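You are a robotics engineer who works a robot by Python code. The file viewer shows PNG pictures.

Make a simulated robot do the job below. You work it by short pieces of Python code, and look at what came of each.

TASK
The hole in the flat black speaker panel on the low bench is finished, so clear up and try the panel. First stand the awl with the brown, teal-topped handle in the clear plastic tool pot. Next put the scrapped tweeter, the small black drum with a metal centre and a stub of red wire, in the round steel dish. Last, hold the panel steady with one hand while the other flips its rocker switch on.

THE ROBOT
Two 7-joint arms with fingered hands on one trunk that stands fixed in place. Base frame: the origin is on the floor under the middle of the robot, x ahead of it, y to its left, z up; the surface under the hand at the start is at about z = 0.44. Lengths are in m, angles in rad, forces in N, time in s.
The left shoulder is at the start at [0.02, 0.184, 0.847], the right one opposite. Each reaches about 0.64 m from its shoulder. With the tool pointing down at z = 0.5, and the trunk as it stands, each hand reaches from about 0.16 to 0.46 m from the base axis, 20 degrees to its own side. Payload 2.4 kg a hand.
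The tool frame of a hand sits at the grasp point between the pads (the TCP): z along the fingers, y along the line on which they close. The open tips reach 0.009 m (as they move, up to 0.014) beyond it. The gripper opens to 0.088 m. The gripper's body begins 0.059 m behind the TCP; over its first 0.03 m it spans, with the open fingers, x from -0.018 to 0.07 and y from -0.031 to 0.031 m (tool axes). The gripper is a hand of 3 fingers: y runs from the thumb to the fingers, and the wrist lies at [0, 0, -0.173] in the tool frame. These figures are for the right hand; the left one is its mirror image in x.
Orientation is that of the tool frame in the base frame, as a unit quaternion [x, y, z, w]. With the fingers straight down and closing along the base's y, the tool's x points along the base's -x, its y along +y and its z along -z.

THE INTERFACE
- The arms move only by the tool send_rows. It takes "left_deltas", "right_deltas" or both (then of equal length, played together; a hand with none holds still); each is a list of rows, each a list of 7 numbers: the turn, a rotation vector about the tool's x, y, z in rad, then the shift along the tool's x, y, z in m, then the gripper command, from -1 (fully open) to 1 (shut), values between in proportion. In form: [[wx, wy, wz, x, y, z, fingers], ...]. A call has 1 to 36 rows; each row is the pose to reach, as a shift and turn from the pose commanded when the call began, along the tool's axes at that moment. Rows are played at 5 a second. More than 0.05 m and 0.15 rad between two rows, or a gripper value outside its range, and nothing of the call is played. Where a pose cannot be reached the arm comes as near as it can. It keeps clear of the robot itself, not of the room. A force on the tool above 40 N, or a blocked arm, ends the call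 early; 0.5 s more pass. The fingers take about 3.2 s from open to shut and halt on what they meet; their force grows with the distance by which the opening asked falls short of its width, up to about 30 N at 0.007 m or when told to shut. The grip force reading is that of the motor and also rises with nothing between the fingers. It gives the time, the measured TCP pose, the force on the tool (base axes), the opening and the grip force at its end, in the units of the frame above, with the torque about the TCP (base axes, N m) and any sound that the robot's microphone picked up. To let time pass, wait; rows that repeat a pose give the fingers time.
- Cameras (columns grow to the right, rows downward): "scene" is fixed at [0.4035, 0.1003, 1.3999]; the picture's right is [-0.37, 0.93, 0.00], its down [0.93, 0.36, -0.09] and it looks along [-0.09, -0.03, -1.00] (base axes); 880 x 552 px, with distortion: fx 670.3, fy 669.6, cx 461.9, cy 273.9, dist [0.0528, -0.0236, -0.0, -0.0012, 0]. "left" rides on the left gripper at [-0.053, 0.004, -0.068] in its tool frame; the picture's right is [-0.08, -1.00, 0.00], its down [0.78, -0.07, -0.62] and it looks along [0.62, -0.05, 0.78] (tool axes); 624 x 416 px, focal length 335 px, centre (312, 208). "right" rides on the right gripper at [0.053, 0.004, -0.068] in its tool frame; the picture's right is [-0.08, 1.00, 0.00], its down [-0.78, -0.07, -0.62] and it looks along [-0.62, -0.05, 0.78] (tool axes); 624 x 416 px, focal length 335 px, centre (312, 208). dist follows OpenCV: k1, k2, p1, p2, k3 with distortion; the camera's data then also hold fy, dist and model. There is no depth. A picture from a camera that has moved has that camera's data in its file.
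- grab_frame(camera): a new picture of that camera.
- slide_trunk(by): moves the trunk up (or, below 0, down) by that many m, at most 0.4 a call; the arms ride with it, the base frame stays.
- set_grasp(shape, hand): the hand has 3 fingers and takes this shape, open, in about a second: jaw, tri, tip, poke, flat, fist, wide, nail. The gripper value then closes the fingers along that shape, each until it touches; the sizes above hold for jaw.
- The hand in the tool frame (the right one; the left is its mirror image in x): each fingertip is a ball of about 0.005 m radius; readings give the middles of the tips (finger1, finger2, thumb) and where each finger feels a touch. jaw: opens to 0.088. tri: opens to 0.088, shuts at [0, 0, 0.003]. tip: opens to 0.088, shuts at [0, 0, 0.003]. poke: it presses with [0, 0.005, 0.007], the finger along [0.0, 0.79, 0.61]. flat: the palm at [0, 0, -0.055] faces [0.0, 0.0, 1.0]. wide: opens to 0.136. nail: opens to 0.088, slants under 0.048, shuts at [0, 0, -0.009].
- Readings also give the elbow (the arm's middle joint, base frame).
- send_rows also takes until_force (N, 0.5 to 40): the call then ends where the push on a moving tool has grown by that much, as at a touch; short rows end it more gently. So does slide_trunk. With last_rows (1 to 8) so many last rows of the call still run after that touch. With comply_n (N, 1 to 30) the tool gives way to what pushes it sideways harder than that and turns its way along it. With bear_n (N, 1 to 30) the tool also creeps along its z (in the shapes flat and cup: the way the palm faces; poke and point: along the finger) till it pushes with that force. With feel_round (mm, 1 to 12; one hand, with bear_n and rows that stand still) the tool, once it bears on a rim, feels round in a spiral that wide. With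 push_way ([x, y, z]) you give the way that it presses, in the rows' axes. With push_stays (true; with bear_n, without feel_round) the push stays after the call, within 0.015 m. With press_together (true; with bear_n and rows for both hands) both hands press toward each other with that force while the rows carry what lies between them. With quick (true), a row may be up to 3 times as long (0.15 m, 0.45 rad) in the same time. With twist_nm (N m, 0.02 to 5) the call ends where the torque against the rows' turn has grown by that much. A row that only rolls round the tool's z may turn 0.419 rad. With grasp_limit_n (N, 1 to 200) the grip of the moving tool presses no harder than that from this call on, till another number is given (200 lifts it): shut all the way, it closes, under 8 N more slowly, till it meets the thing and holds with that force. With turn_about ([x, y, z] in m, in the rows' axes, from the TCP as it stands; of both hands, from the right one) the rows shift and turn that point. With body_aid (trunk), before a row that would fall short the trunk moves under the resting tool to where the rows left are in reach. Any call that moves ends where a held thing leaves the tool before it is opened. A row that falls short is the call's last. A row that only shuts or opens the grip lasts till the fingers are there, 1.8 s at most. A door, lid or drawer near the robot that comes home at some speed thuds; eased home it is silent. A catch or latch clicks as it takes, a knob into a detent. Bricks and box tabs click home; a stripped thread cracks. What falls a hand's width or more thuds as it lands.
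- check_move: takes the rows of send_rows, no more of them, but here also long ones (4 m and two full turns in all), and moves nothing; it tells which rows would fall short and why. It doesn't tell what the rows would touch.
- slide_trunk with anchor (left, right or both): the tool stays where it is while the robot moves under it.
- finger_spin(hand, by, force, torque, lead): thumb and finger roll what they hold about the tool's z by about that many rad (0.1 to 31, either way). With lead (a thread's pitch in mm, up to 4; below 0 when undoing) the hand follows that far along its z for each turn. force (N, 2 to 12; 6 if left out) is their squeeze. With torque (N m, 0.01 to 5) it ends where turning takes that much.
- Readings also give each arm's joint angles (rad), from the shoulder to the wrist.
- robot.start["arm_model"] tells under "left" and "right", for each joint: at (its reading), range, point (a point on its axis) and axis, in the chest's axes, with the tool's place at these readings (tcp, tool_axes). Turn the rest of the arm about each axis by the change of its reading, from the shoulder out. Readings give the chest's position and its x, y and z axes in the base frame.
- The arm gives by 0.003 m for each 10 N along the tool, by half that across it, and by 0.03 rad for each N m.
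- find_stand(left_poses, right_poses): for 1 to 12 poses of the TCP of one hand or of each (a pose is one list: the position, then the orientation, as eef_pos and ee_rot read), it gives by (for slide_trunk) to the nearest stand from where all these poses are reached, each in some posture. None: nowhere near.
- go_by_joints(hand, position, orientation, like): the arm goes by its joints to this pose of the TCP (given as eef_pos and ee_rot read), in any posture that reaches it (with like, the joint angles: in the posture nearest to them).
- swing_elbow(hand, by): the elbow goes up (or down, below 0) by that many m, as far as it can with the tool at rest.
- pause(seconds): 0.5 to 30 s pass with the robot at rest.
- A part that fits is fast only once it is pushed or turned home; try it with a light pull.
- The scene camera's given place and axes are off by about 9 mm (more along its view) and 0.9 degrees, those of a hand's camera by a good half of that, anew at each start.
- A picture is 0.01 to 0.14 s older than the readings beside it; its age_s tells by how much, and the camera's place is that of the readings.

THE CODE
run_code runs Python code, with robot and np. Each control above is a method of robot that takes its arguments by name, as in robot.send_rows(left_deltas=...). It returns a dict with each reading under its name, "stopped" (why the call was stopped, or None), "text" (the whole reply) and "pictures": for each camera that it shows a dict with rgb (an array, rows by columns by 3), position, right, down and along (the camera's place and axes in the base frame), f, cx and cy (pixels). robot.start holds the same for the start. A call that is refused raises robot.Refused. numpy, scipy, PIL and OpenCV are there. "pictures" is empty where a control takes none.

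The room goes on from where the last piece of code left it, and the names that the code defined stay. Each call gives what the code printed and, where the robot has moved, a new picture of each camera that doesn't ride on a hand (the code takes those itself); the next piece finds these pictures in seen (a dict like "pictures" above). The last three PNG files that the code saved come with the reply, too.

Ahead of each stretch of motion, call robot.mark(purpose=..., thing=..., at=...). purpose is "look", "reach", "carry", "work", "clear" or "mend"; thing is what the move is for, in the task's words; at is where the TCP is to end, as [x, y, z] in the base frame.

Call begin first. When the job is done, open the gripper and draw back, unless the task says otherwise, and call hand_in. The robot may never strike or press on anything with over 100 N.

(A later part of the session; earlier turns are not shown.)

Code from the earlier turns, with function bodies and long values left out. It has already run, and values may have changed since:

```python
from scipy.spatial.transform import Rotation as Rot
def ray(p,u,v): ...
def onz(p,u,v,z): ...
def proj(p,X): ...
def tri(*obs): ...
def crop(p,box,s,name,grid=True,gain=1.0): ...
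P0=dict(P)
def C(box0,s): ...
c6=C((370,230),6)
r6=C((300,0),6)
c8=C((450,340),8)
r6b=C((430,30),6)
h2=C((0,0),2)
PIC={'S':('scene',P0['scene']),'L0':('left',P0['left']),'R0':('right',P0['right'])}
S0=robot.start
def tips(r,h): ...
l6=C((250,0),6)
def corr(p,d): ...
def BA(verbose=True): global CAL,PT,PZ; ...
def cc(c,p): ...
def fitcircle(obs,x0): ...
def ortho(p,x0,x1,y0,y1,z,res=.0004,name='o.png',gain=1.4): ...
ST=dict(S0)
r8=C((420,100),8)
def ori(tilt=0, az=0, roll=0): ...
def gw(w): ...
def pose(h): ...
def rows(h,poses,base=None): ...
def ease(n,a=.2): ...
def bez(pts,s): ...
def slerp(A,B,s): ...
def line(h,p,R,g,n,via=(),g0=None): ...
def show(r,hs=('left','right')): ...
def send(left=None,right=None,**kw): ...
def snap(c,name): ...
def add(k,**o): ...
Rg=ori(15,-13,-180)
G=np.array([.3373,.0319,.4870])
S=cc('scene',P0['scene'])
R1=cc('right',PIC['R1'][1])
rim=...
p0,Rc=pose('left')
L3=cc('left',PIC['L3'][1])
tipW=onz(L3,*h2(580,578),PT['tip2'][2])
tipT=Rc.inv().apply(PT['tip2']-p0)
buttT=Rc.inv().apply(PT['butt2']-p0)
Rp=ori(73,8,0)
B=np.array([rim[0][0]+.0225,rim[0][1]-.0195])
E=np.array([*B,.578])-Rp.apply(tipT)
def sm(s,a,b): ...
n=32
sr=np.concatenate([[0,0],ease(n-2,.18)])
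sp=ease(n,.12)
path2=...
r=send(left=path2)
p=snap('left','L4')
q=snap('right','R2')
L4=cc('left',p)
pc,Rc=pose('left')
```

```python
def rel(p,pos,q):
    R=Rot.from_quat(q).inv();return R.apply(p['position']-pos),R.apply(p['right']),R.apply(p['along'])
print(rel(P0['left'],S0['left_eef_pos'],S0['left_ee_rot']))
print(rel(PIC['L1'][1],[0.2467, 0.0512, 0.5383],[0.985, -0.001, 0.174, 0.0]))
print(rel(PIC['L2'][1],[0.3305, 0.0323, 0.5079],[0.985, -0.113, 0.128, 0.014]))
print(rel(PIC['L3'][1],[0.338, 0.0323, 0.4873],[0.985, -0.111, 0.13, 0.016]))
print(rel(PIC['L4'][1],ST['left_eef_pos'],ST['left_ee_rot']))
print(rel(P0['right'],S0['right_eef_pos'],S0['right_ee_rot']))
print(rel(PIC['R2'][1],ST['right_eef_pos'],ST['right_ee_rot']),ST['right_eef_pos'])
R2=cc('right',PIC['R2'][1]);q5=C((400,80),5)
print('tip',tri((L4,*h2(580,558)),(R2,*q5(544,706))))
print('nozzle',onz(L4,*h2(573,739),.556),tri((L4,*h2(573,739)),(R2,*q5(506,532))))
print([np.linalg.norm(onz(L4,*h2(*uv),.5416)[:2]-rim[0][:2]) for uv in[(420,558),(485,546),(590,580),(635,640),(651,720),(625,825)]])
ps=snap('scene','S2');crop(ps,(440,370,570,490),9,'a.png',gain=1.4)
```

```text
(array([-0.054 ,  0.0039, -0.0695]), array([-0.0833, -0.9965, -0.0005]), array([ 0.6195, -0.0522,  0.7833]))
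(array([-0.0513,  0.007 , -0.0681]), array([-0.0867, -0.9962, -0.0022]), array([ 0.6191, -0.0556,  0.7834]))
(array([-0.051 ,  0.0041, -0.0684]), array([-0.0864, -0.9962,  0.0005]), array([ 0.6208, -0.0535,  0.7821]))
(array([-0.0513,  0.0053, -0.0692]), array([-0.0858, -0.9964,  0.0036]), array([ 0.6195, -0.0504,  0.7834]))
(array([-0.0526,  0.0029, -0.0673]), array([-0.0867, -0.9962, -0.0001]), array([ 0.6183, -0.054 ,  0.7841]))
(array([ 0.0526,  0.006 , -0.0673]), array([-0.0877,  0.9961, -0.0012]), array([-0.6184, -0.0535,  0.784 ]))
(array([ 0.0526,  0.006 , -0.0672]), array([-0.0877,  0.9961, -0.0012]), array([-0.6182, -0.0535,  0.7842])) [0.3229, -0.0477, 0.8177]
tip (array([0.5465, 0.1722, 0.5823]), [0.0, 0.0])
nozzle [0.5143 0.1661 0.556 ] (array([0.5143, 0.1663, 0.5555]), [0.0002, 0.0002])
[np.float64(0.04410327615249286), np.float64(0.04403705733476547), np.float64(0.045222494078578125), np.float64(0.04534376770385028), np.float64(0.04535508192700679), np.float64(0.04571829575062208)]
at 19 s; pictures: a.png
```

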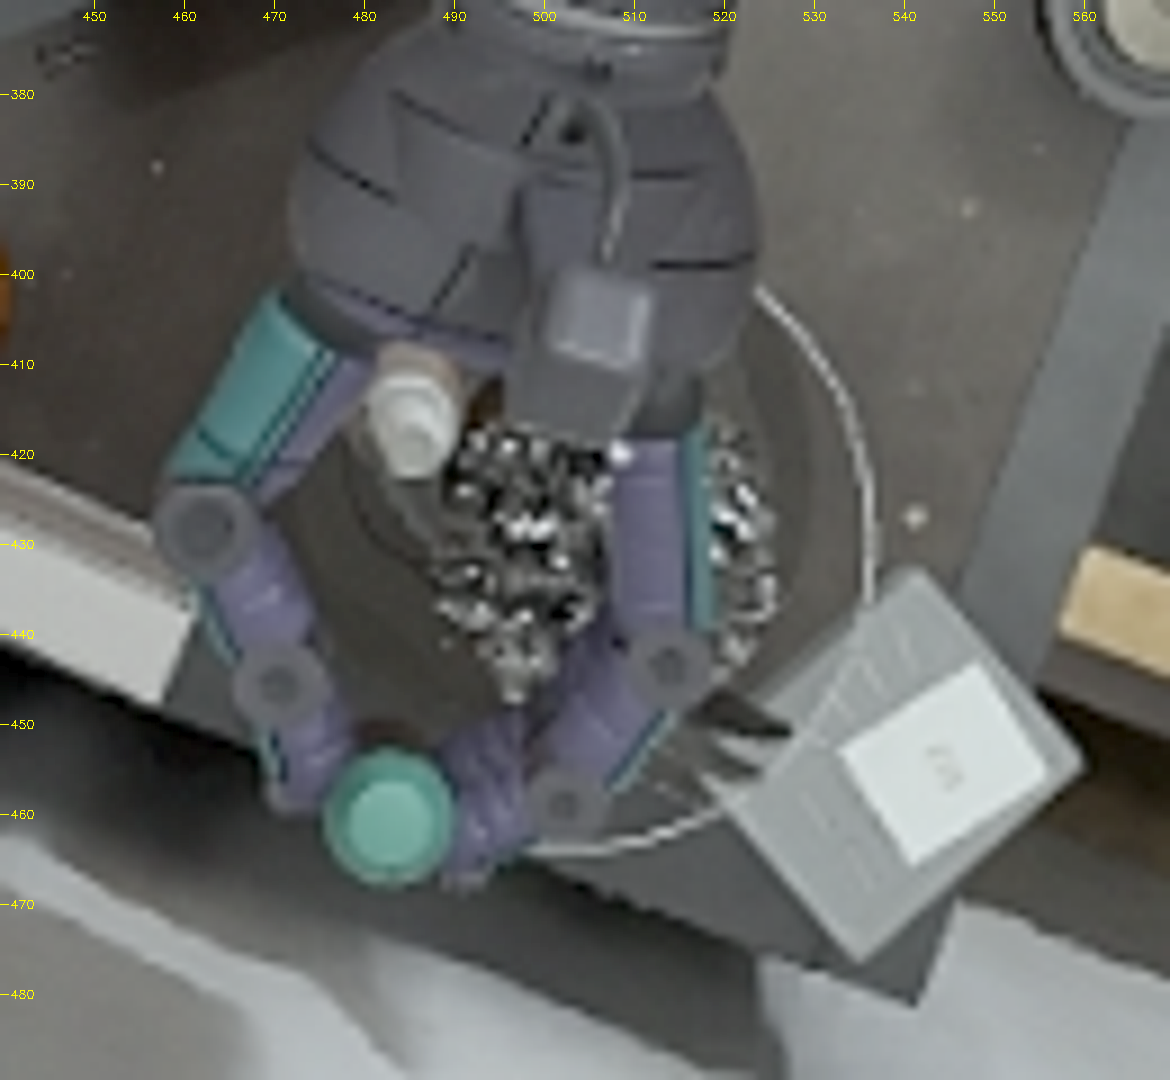

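```python
pc,Rc=pose('left')
print('cap',onz(S,*C((440,370),9)(390,820),.668))
tipT=Rc.inv().apply(np.array([0.5465,0.1722,0.5823])-pc)
Rp=ori(65,8,0);E1=np.array([.5385,.1725,.585])
print(E1+Rp.apply(tipT),E1+Rp.apply([0,0,.003]))
r=send(left=line('left',E1,Rp,1,9))
p=snap('left','L5');crop(p,(0,0,624,416),2,'a.png',gain=1.3)
q=snap('right','R3');crop(q,(400,80,624,330),5,'b.png',gain=1.2)
ps=snap('scene','S2');crop(ps,(440,370,570,490),9,'c.png',gain=1.4)
```

```text
cap [0.5447 0.1713 0.668 ]
[0.5364 0.1715 0.5131] [0.5412 0.1729 0.5837]
stopped: None
time_s: 21.3
left_eef_pos: [0.5398, 0.172, 0.5854]
left_ee_rot: [-0.058, 0.842, 0.039, 0.536]
left_force: [0.5, 0.0, 1.1]
left_torque: [0.01, -0.02, 0.02]
left_grip_width: 0.0096
left_grip_force: 11.6
left_shape: jaw
left_fingertips: [[-0.0078, 0.0095, 0.003], [0.0071, 0.0098, 0.003], [-0.0001, -0.0093, 0.0017]]
left_touch: [[-0.0083, 0.0067, 0.0032], [0.0067, 0.007, 0.0048], [-0.0002, -0.0069, 0.0026]]
left_joint angles: [1.227, 0.468, 1.321, 1.187, 0.014, 0.834, 0.269]
left_elbow: [0.2314, 0.2699, 0.7631]
left joints allow a turn about the tool's z of: [4.887, -3.665]
trunk travel left (down, up): [-0.06, 0.77]
chest position: [0.0006, 0.0001, 0.8469]
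at 21 s; pictures: scene, a.png, b.png, c.png
```

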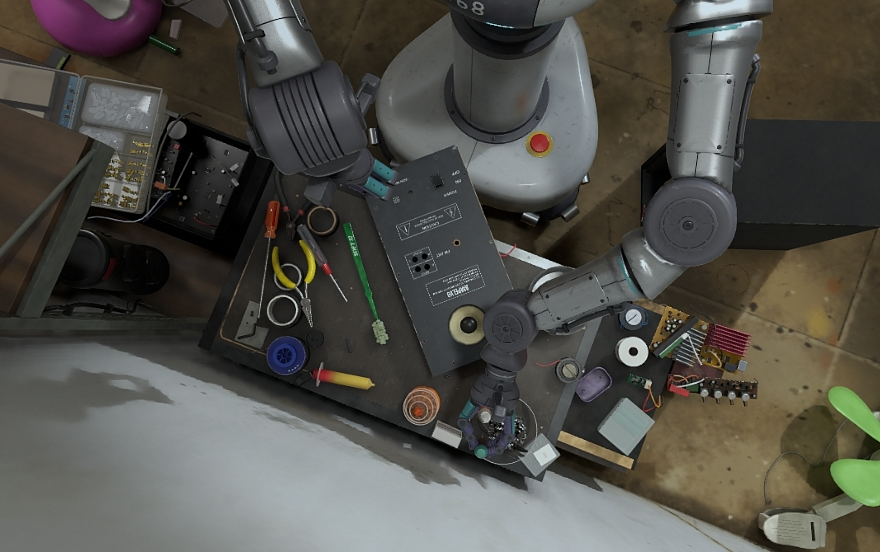

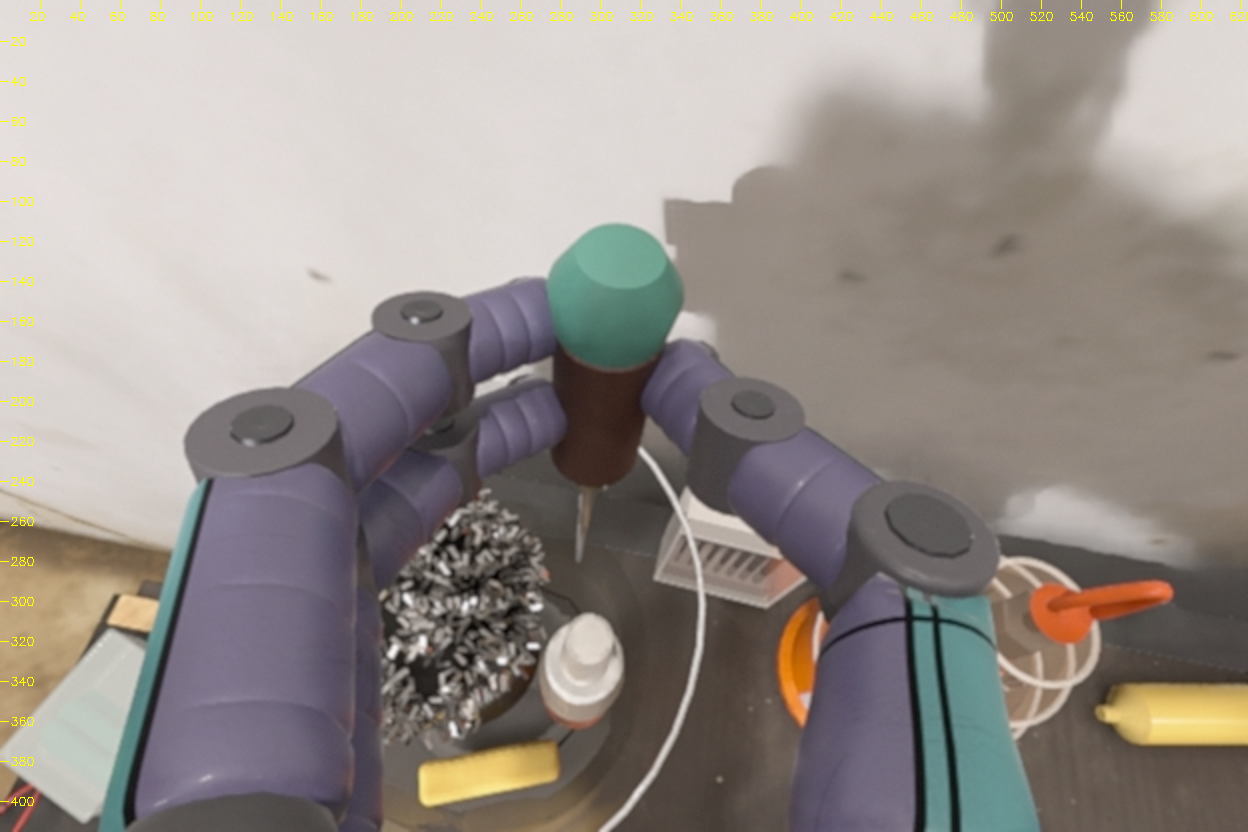

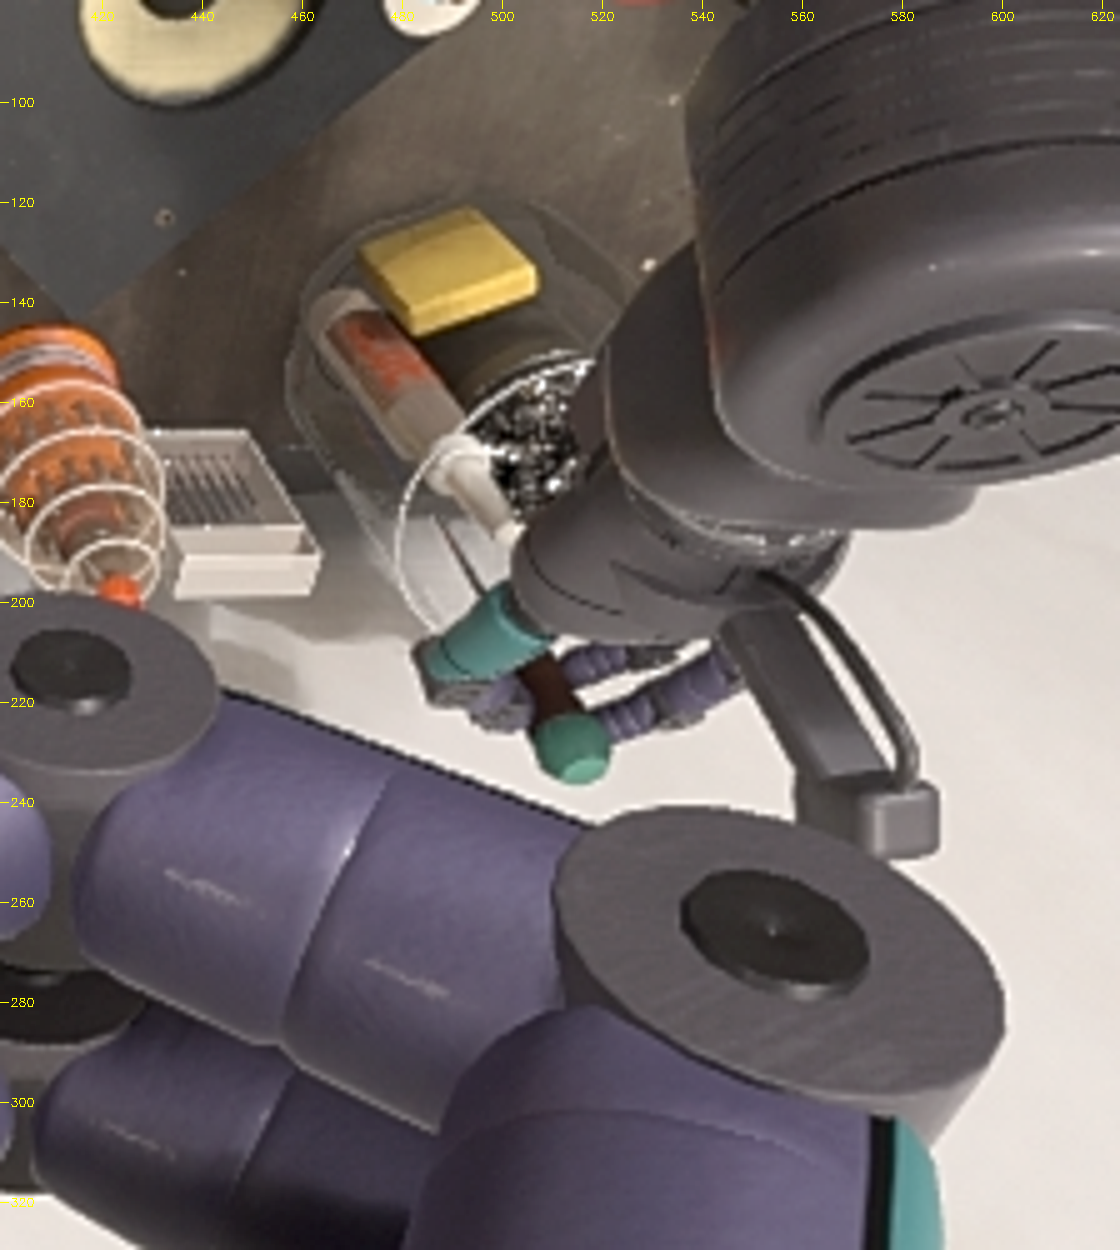

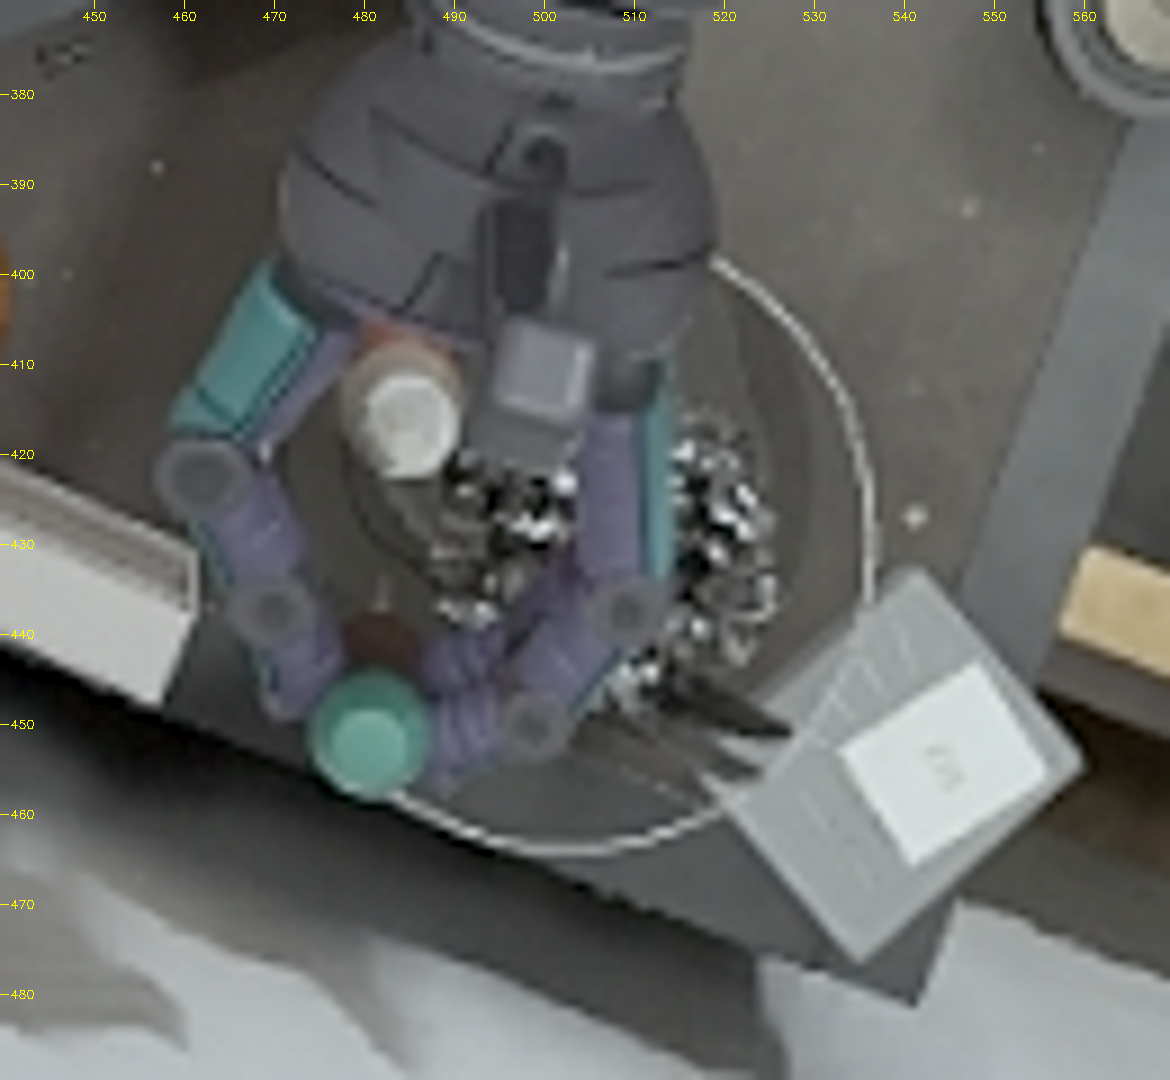

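```python
s9=C((440,370),9);L5=cc('left',PIC['L5'][1]);R3=cc('right',PIC['R3'][1])
for n,a,b,c in[('tip',s9(383,578),h2(579,560),q5(434,516)),('cap',s9(368,735),h2(615,297),q5(573,748)),('nozzle',s9(412,447),h2(590,634),q5(506,532))]:
    X=tri((S,*a),(L5,*b),(R3,*c));print(n,X,np.linalg.norm(X[0][:2]-rim[0][:2]))
print([onz(L5,*h2(*uv),.444) for uv in[(555,590),(580,615),(610,725),(590,775),(545,812)]])
```

```text
tip (array([0.5369, 0.1716, 0.5149]), [0.0012, 0.0014, 0.0005]) 0.028053768377321136
cap (array([0.5464, 0.1711, 0.5979]), [0.0006, 0.0008, 0.0008]) 0.03535756051628193
nozzle (array([0.5138, 0.166 , 0.5563]), [0.0005, 0.0006, 0.0002]) 0.027079870129183573
[array([0.5428, 0.179 , 0.444 ]), array([0.5366, 0.1695, 0.444 ]), array([0.5071, 0.1542, 0.444 ]), array([0.4932, 0.1574, 0.444 ]), array([0.482, 0.168, 0.444])]
at 21 s; pictures: none, as the robot has not moved
```

```python
Rp=ori(67,8,0);E2=np.array([.5365,.1725,.552])
robot.mark(purpose='carry',thing='awl',at=E2.tolist())
r=send(left=line('left',E2,Rp,1,9,via=[E2+[0,0,.022]]),until_force=2.5)
p=snap('left','L6');crop(p,(0,0,624,416),2,'a.png',gain=1.3)
q=snap('right','R3');crop(q,(400,80,624,330),5,'b.png',gain=1.2)
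ps=snap('scene','S2');crop(ps,(440,370,570,490),9,'c.png',gain=1.4)
```

```text
stopped: None
time_s: 23.6
left_eef_pos: [0.5359, 0.1711, 0.5522]
left_ee_rot: [-0.059, 0.832, 0.038, 0.55]
left_force: [1.1, -0.1, -0.2]
left_torque: [0.02, 0.0, -0.01]
left_grip_width: 0.0096
left_grip_force: 11.3
left_shape: jaw
left_fingertips: [[-0.0078, 0.0095, 0.003], [0.0071, 0.0098, 0.003], [-0.0001, -0.0093, 0.0017]]
left_touch: [[-0.0088, 0.0064, 0.0029], [0.007, 0.0068, 0.005], [0.0011, -0.0074, 0.0036]]
left_joint angles: [1.127, 0.401, 1.316, 1.04, -0.148, 0.789, 0.414]
left_elbow: [0.2262, 0.2529, 0.7428]
left joints allow a turn about the tool's z of: [4.887, -3.491]
trunk travel left (down, up): [-0.06, 0.77]
chest position: [0.0006, 0.0001, 0.8469]
at 24 s; pictures: scene, a.png, b.png, c.png
```

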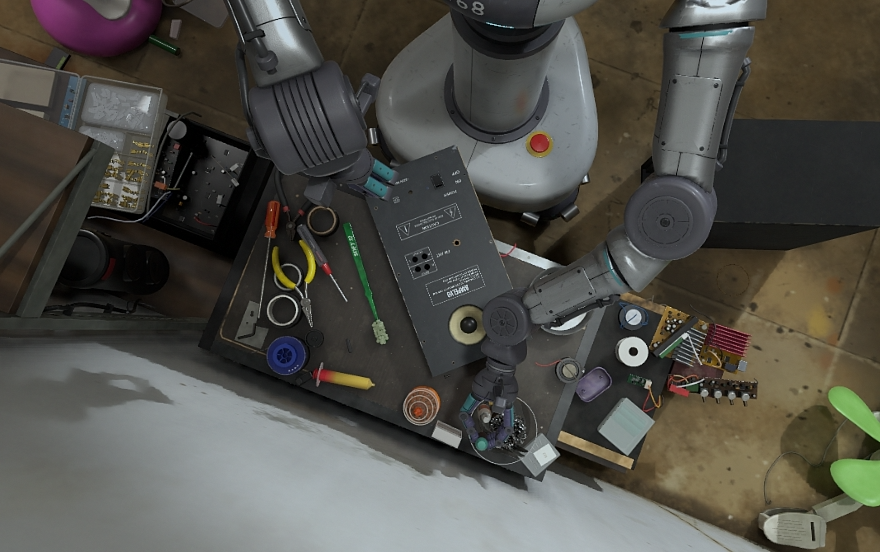

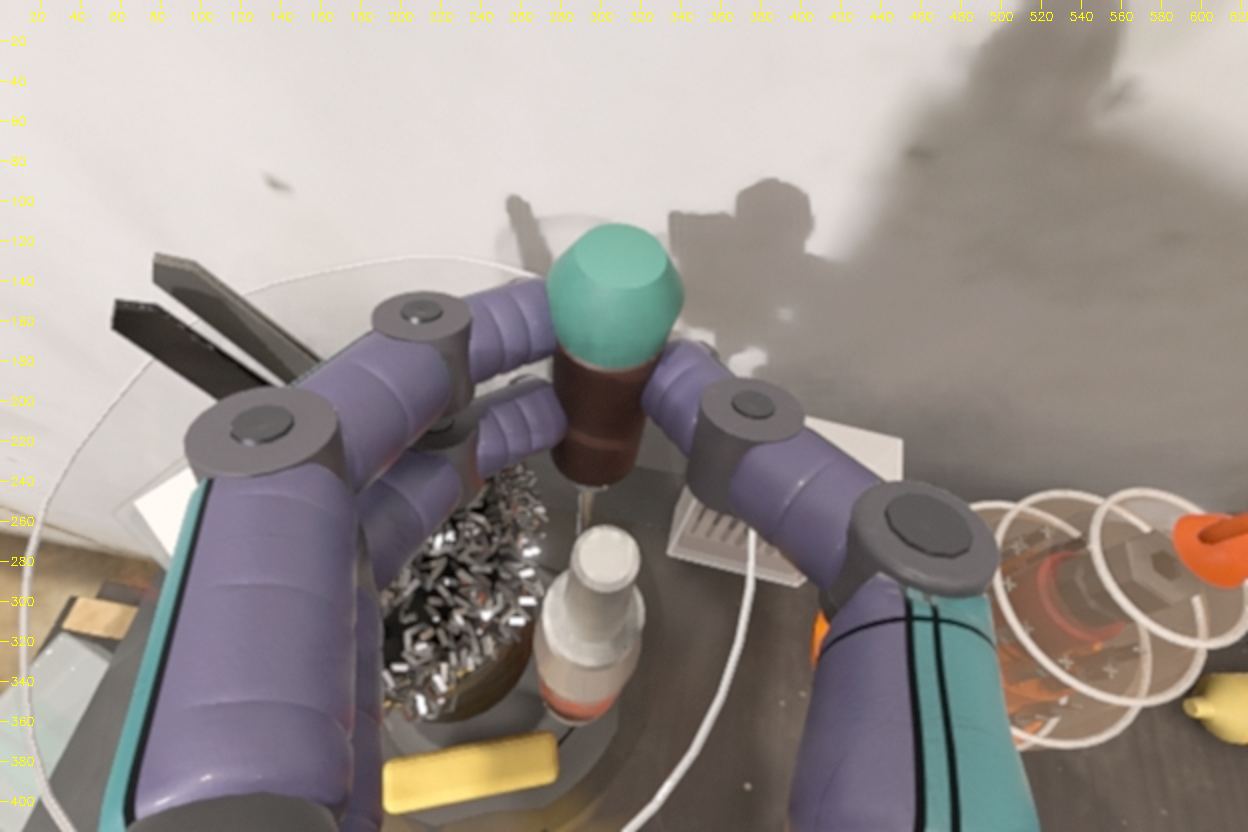

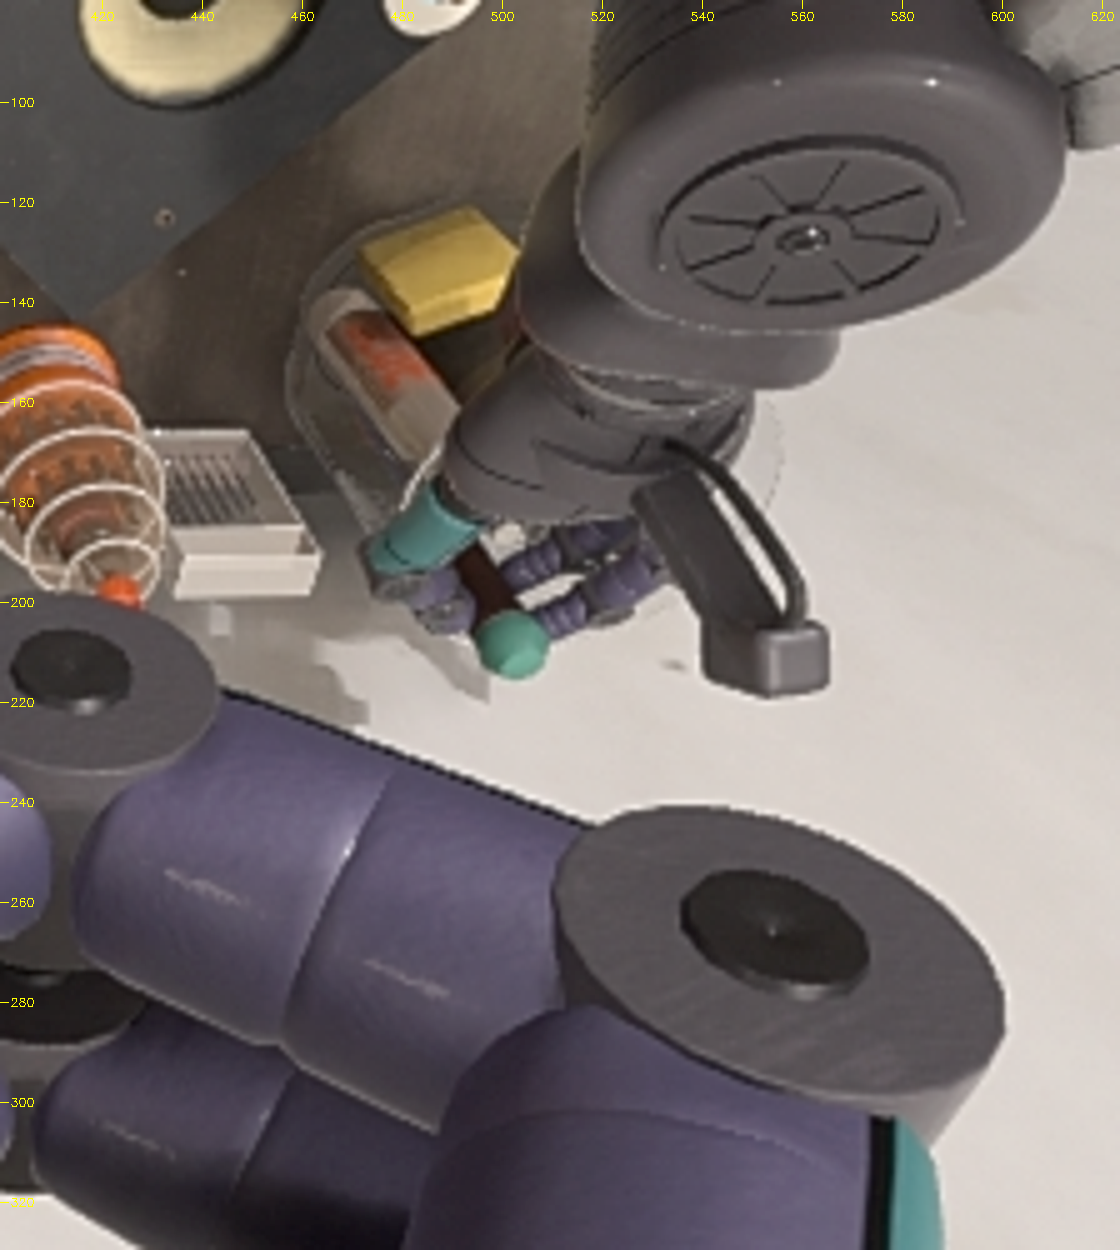

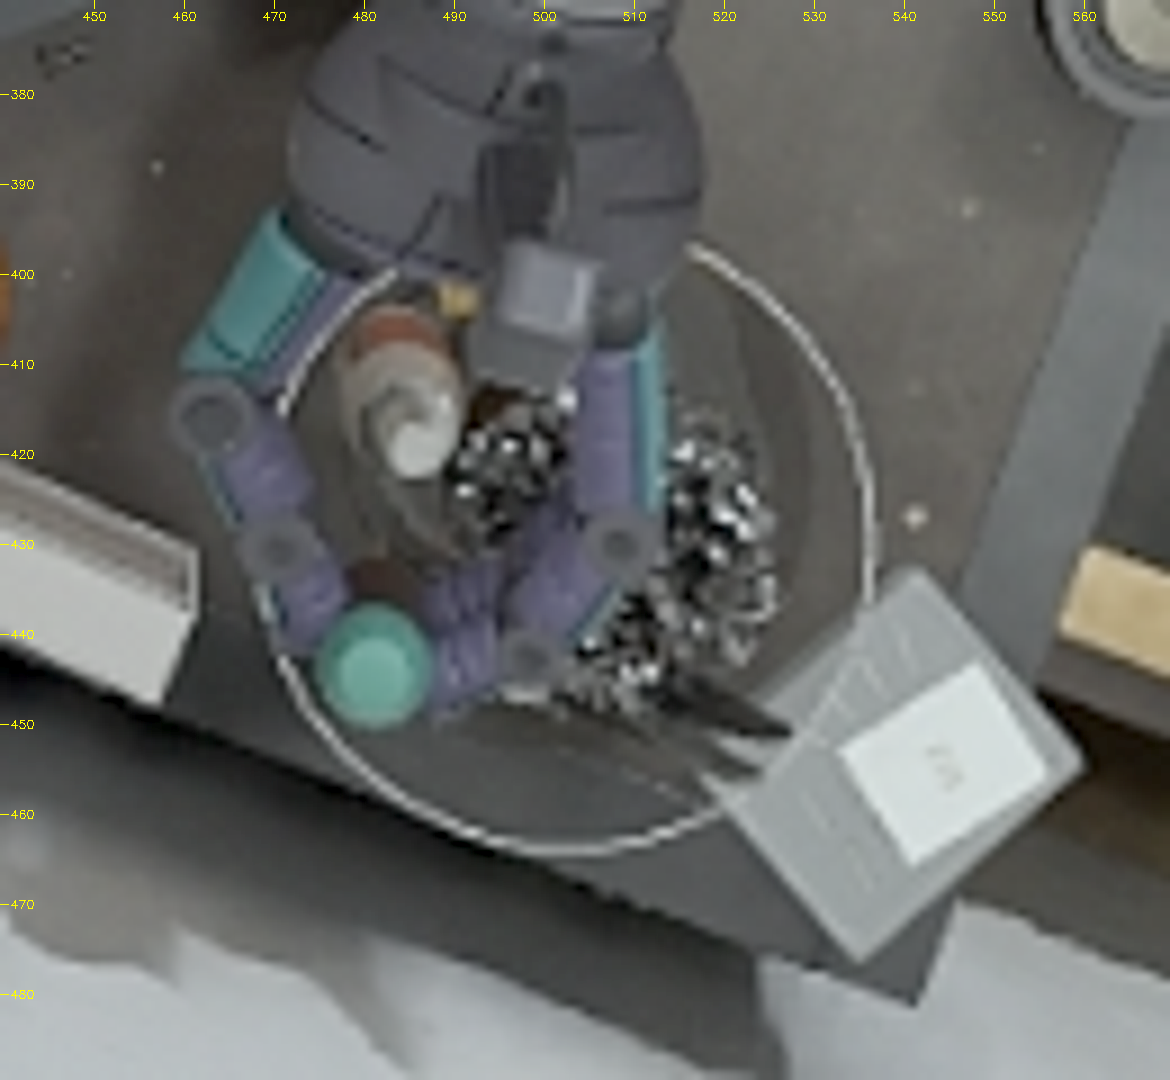

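```python
robot.mark(purpose='clear',thing='awl',at=list(ST['left_eef_pos']))
r=robot.send_rows(left_deltas=[[0,0,0,0,0,0,gw(.022)]]);ST.update(r);print(r['stopped']);show(r,['left'])
p=snap('left','L7');crop(p,(0,0,624,416),2,'a.png',gain=1.3)
ps=snap('scene','S2');crop(ps,(440,370,570,490),9,'c.png',gain=1.4)
```

```text
None
time_s: 24.9
left_eef_pos: [0.536, 0.1714, 0.5524]
left_ee_rot: [-0.059, 0.832, 0.037, 0.551]
left_force: [-0.1, -0.4, 0.1]
left_mean force: [0.24, 0.01, -0.16]
left_torque: [-0.01, 0.03, -0.01]
left_grip_width: 0.0211
left_grip_force: 0.1
left_shape: jaw
left_fingertips: [[-0.0085, 0.0158, 0.0039], [0.0077, 0.0157, 0.0041], [0.0002, -0.017, 0.003]]
left_joint angles: [1.127, 0.403, 1.316, 1.04, -0.148, 0.789, 0.414]
left_elbow: [0.2262, 0.2529, 0.7428]
left joints allow a turn about the tool's z of: [4.887, -3.491]
trunk travel left (down, up): [-0.06, 0.77]
chest position: [0.0005, 0.0001, 0.8469]
at 25 s; pictures: scene, a.png, c.png
```

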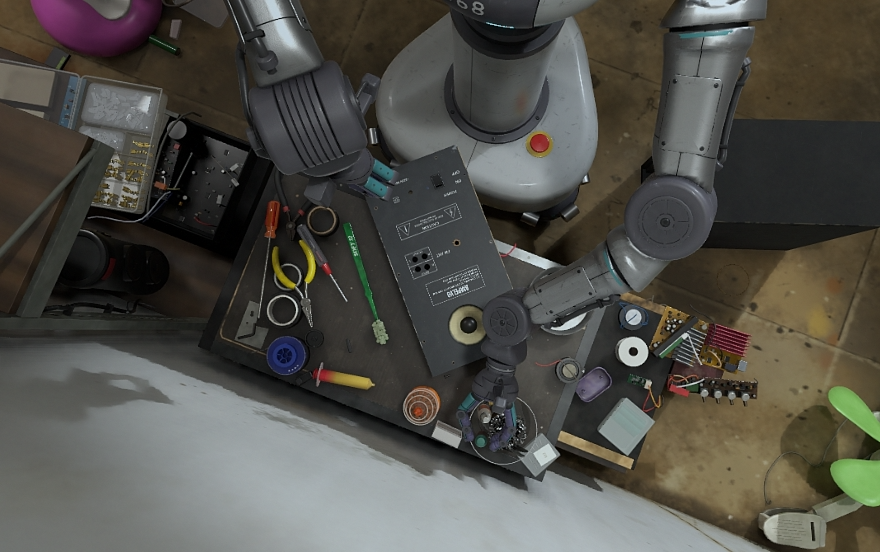

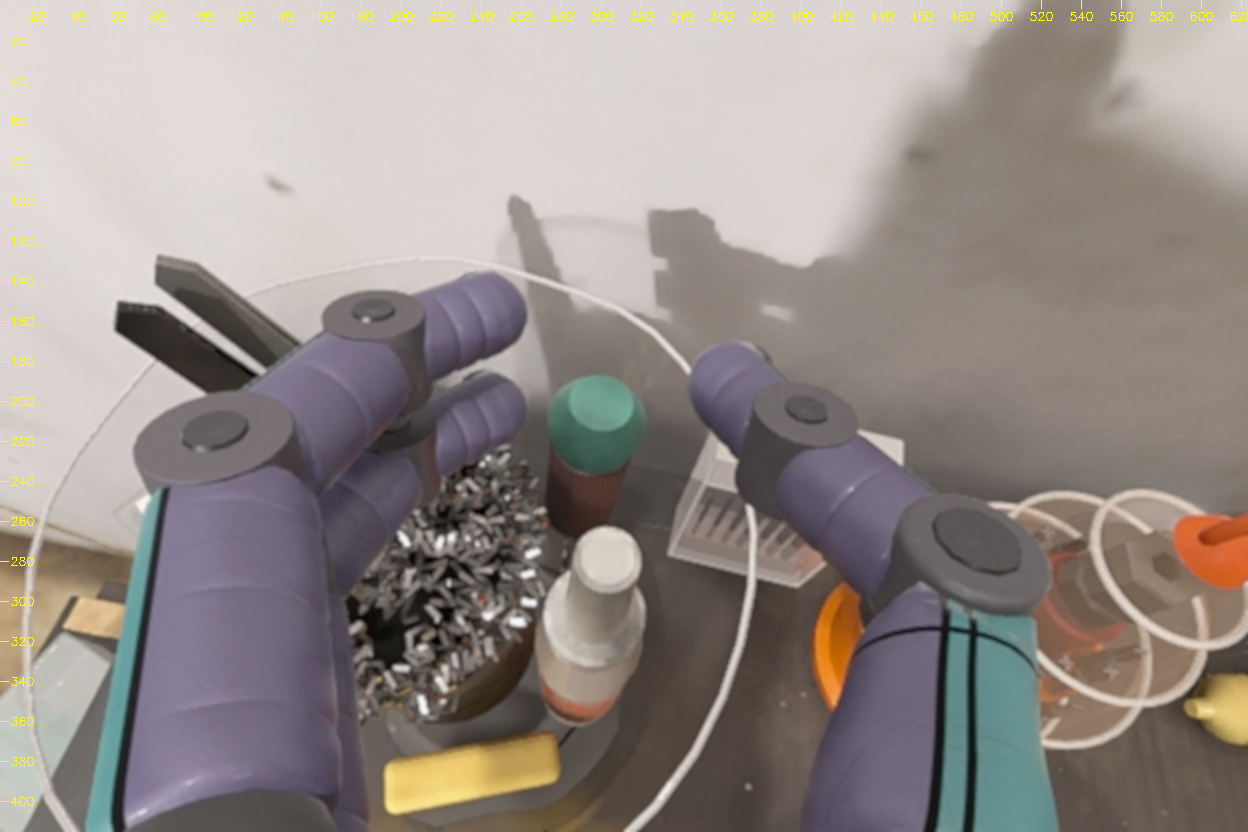

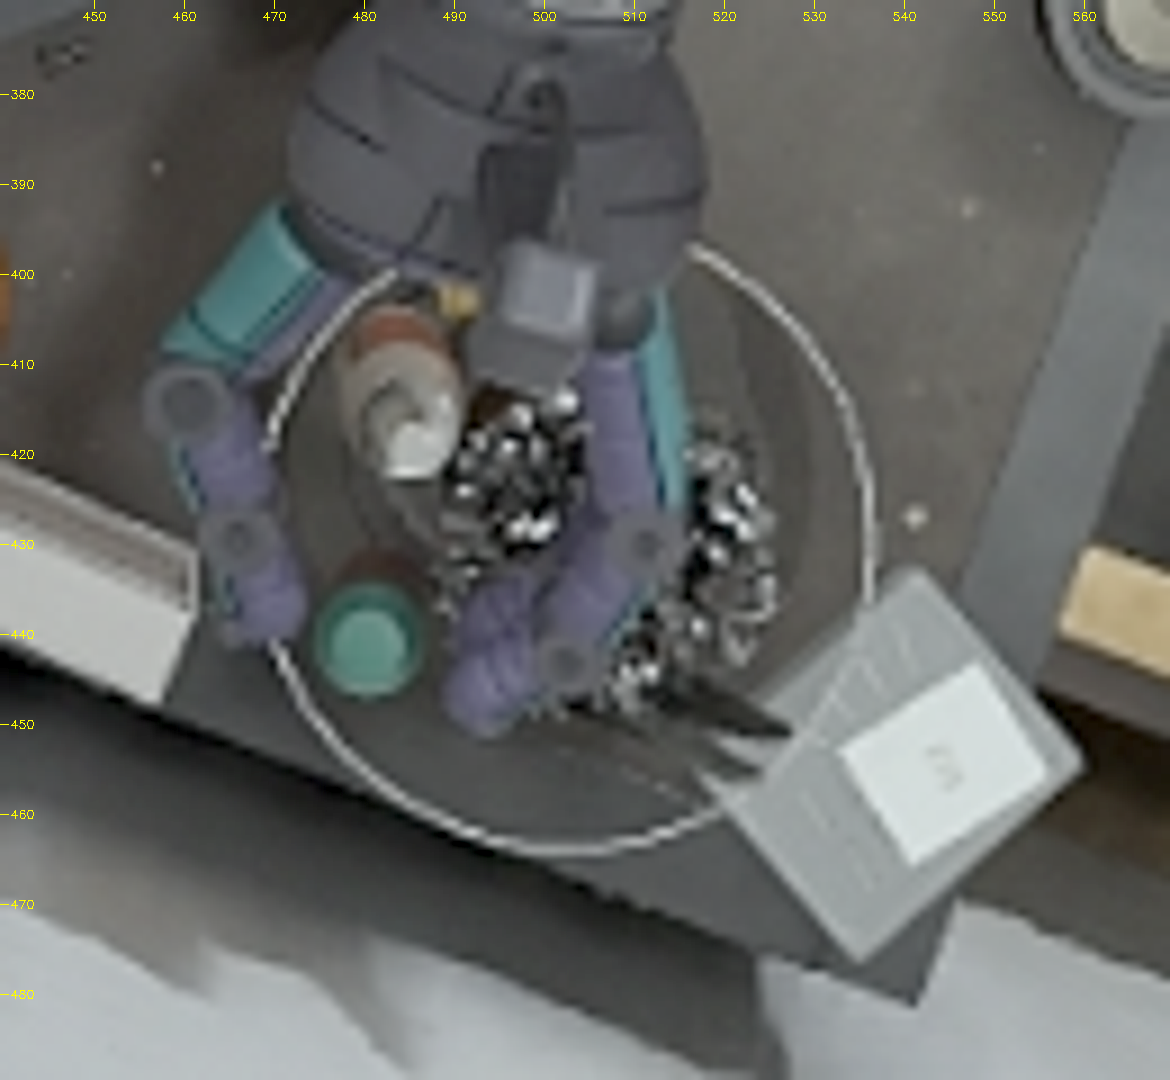

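```python
crop(ps,(510,255,620,400),9,'c.png',gain=1.3)
R0=cc('right',P0['right']);L0=cc('left',P0['left'])
T=(onz(S,*c8(850,246),.457)+onz(S,*c8(1052,246),.457))/2;print('tweeter',T,onz(S,*c8(1068,248),.457)-T)
dish=fitcircle([(S,[c6(941,420),c6(1148,217),c6(1354,420),c6(1148,632)]),(L0,[l6(262,0),l6(580,313),l6(945,0),l6(380,235),l6(810,210)]),(R0,[r6b(660,55),r6(1243,60),r6(1300,188)])],[.33,.22,.46,.05]);print('dish',dish[0])
Rt=ori(15,65,0);GT=np.array([T[0],T[1],.449])-Rt.apply([0,0,.003]);pre=GT-Rt.apply([0,0,.045])
p0,Rc=pose('left')
n=20;sp=ease(n,.15);sr=np.concatenate([[0,0,0],ease(n-5,.25),[1,1]])
path3=[(bez([p0,p0+[0,0,.10],[.42,.24,.63],pre-Rt.apply([0,0,.07]),pre],a),slerp(Rc,Rt,s),gw(.022+.034*s)) for a,s in zip(sp,sr)]
for p_,R_,g in path3:
    w=(1-g)*.022;hp=p_+R_.apply([[0,-w-.006,.003],[0,-w-.026,-.025],[.008,w+.006,.003],[.008,w+.026,-.025],[-.008,w+.006,.003],[-.07,0,-.06]])
    d=np.hypot(np.maximum(0,np.linalg.norm(hp[:,:2]-rim[0][:2],axis=1)-.045),np.maximum(0,hp[:,2]-.557));print(p_,d.min().round(3))
D=np.array([*dish[0][:2],.455])
print(robot.check_move(left_deltas=rows('left',path3+[(GT,Rt,0),(GT+[-.03,0,.05],Rt,0),(D,Rt,0)]))['text'])
```

```text
tweeter [0.4164 0.2611 0.457 ] [-0.0073  0.0197  0.    ]
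dish [0.3257 0.215  0.462  0.05  ]
[0.5358 0.1715 0.5583] 0.0
[0.5344 0.1723 0.5704] 0.005
[0.5297 0.1751 0.5858] 0.02
[0.5217 0.1796 0.5986] 0.033
[0.5116 0.1853 0.6076] 0.042
[0.5001 0.1917 0.613 ] 0.047
[0.4878 0.1984 0.6152] 0.048
[0.4753 0.2051 0.6145] 0.05
[0.4631 0.2115 0.6112] 0.055
[0.4515 0.2176 0.6055] 0.05
[0.441  0.223  0.5978] 0.044
[0.4318 0.2278 0.5883] 0.039
[0.4241 0.232  0.5773] 0.036
[0.418  0.2356 0.565 ] 0.035
[0.4137 0.2387 0.5516] 0.03
[0.411  0.2415 0.5374] 0.023
[0.4098 0.2442 0.5225] 0.022
[0.4101 0.2469 0.5086] 0.022
[0.4107 0.2489 0.4994] 0.022
[0.4112 0.2498 0.4954] 0.022
every row is in reach
left fingertips at the last pose, as now bent (base frame): [[0.315, 0.231, 0.453], [0.308, 0.217, 0.449], [0.341, 0.21, 0.452]]
at 25 s; pictures: scene, c.png
```

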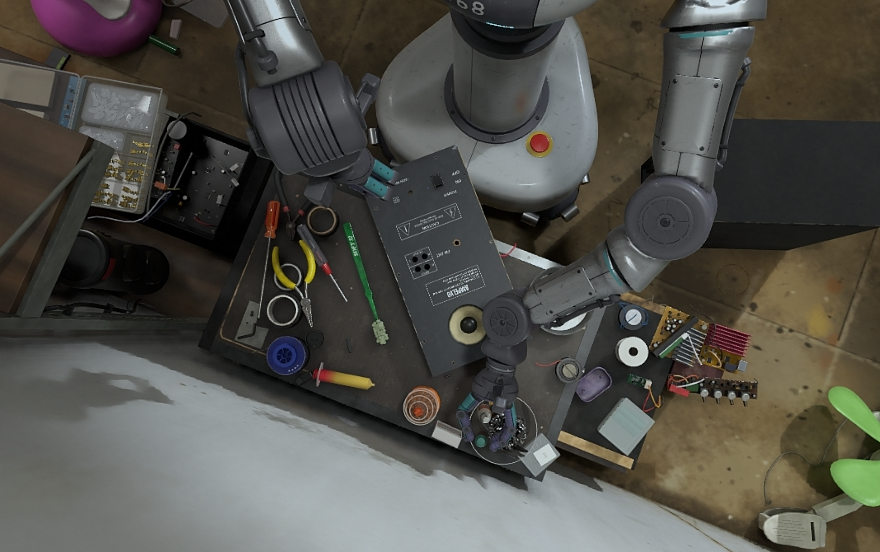

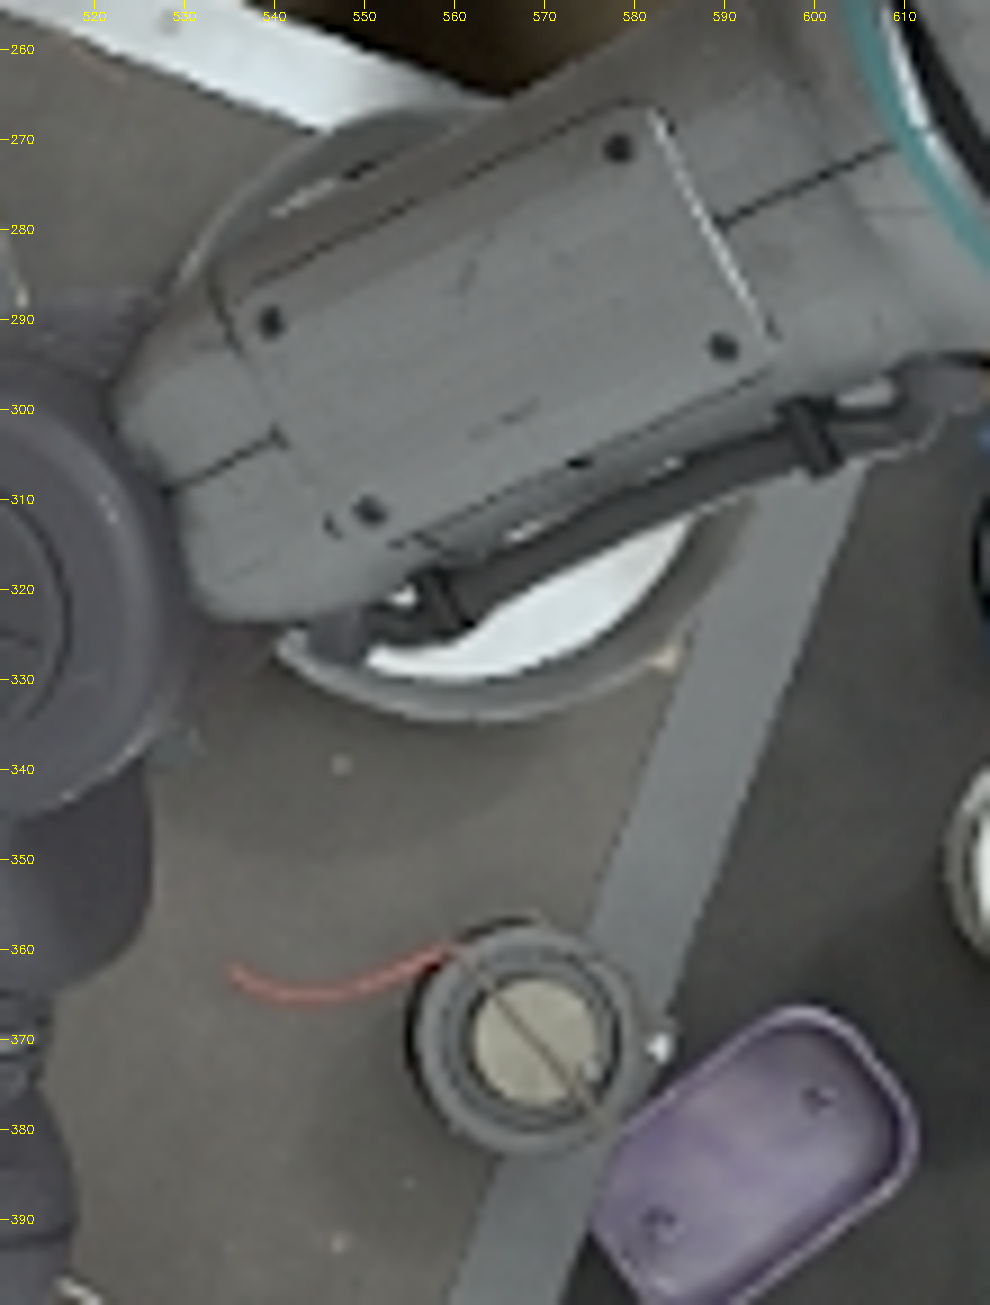

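```python
robot.mark(purpose='reach',thing='scrapped tweeter',at=GT.tolist())
r=send(left=path3)
p=snap('left','L8');crop(p,(0,0,624,416),2,'a.png',gain=1.3)
q=snap('right','R4');crop(q,(400,0,624,250),5,'b.png',gain=1.2)
ps=snap('scene','S2');crop(ps,(440,370,570,490),9,'c.png',gain=1.4)
L8=cc('left',p);print(proj(L8,T))
```

```text
stopped: None
time_s: 29.3
left_eef_pos: [0.4111, 0.2507, 0.4958]
left_ee_rot: [-0.532, 0.836, 0.07, 0.111]
left_force: [0.8, -0.5, 0.1]
left_torque: [0.0, 0.01, -0.02]
left_grip_width: 0.0562
left_grip_force: 0.0
left_shape: jaw
left_fingertips: [[-0.0079, 0.0329, 0.0036], [0.008, 0.0329, 0.0042], [0.0005, -0.034, 0.0027]]
left_joint angles: [1.129, 0.606, 1.532, 1.136, 1.07, 1.211, 0.251]
left_elbow: [0.21, 0.2993, 0.7533]
left joints allow a turn about the tool's z of: [3.316, -3.142]
trunk travel left (down, up): [-0.06, 0.77]
chest position: [0.0005, 0.0002, 0.8471]
[302.3765 122.6809]
at 29 s; pictures: scene, a.png, b.png, c.png
```

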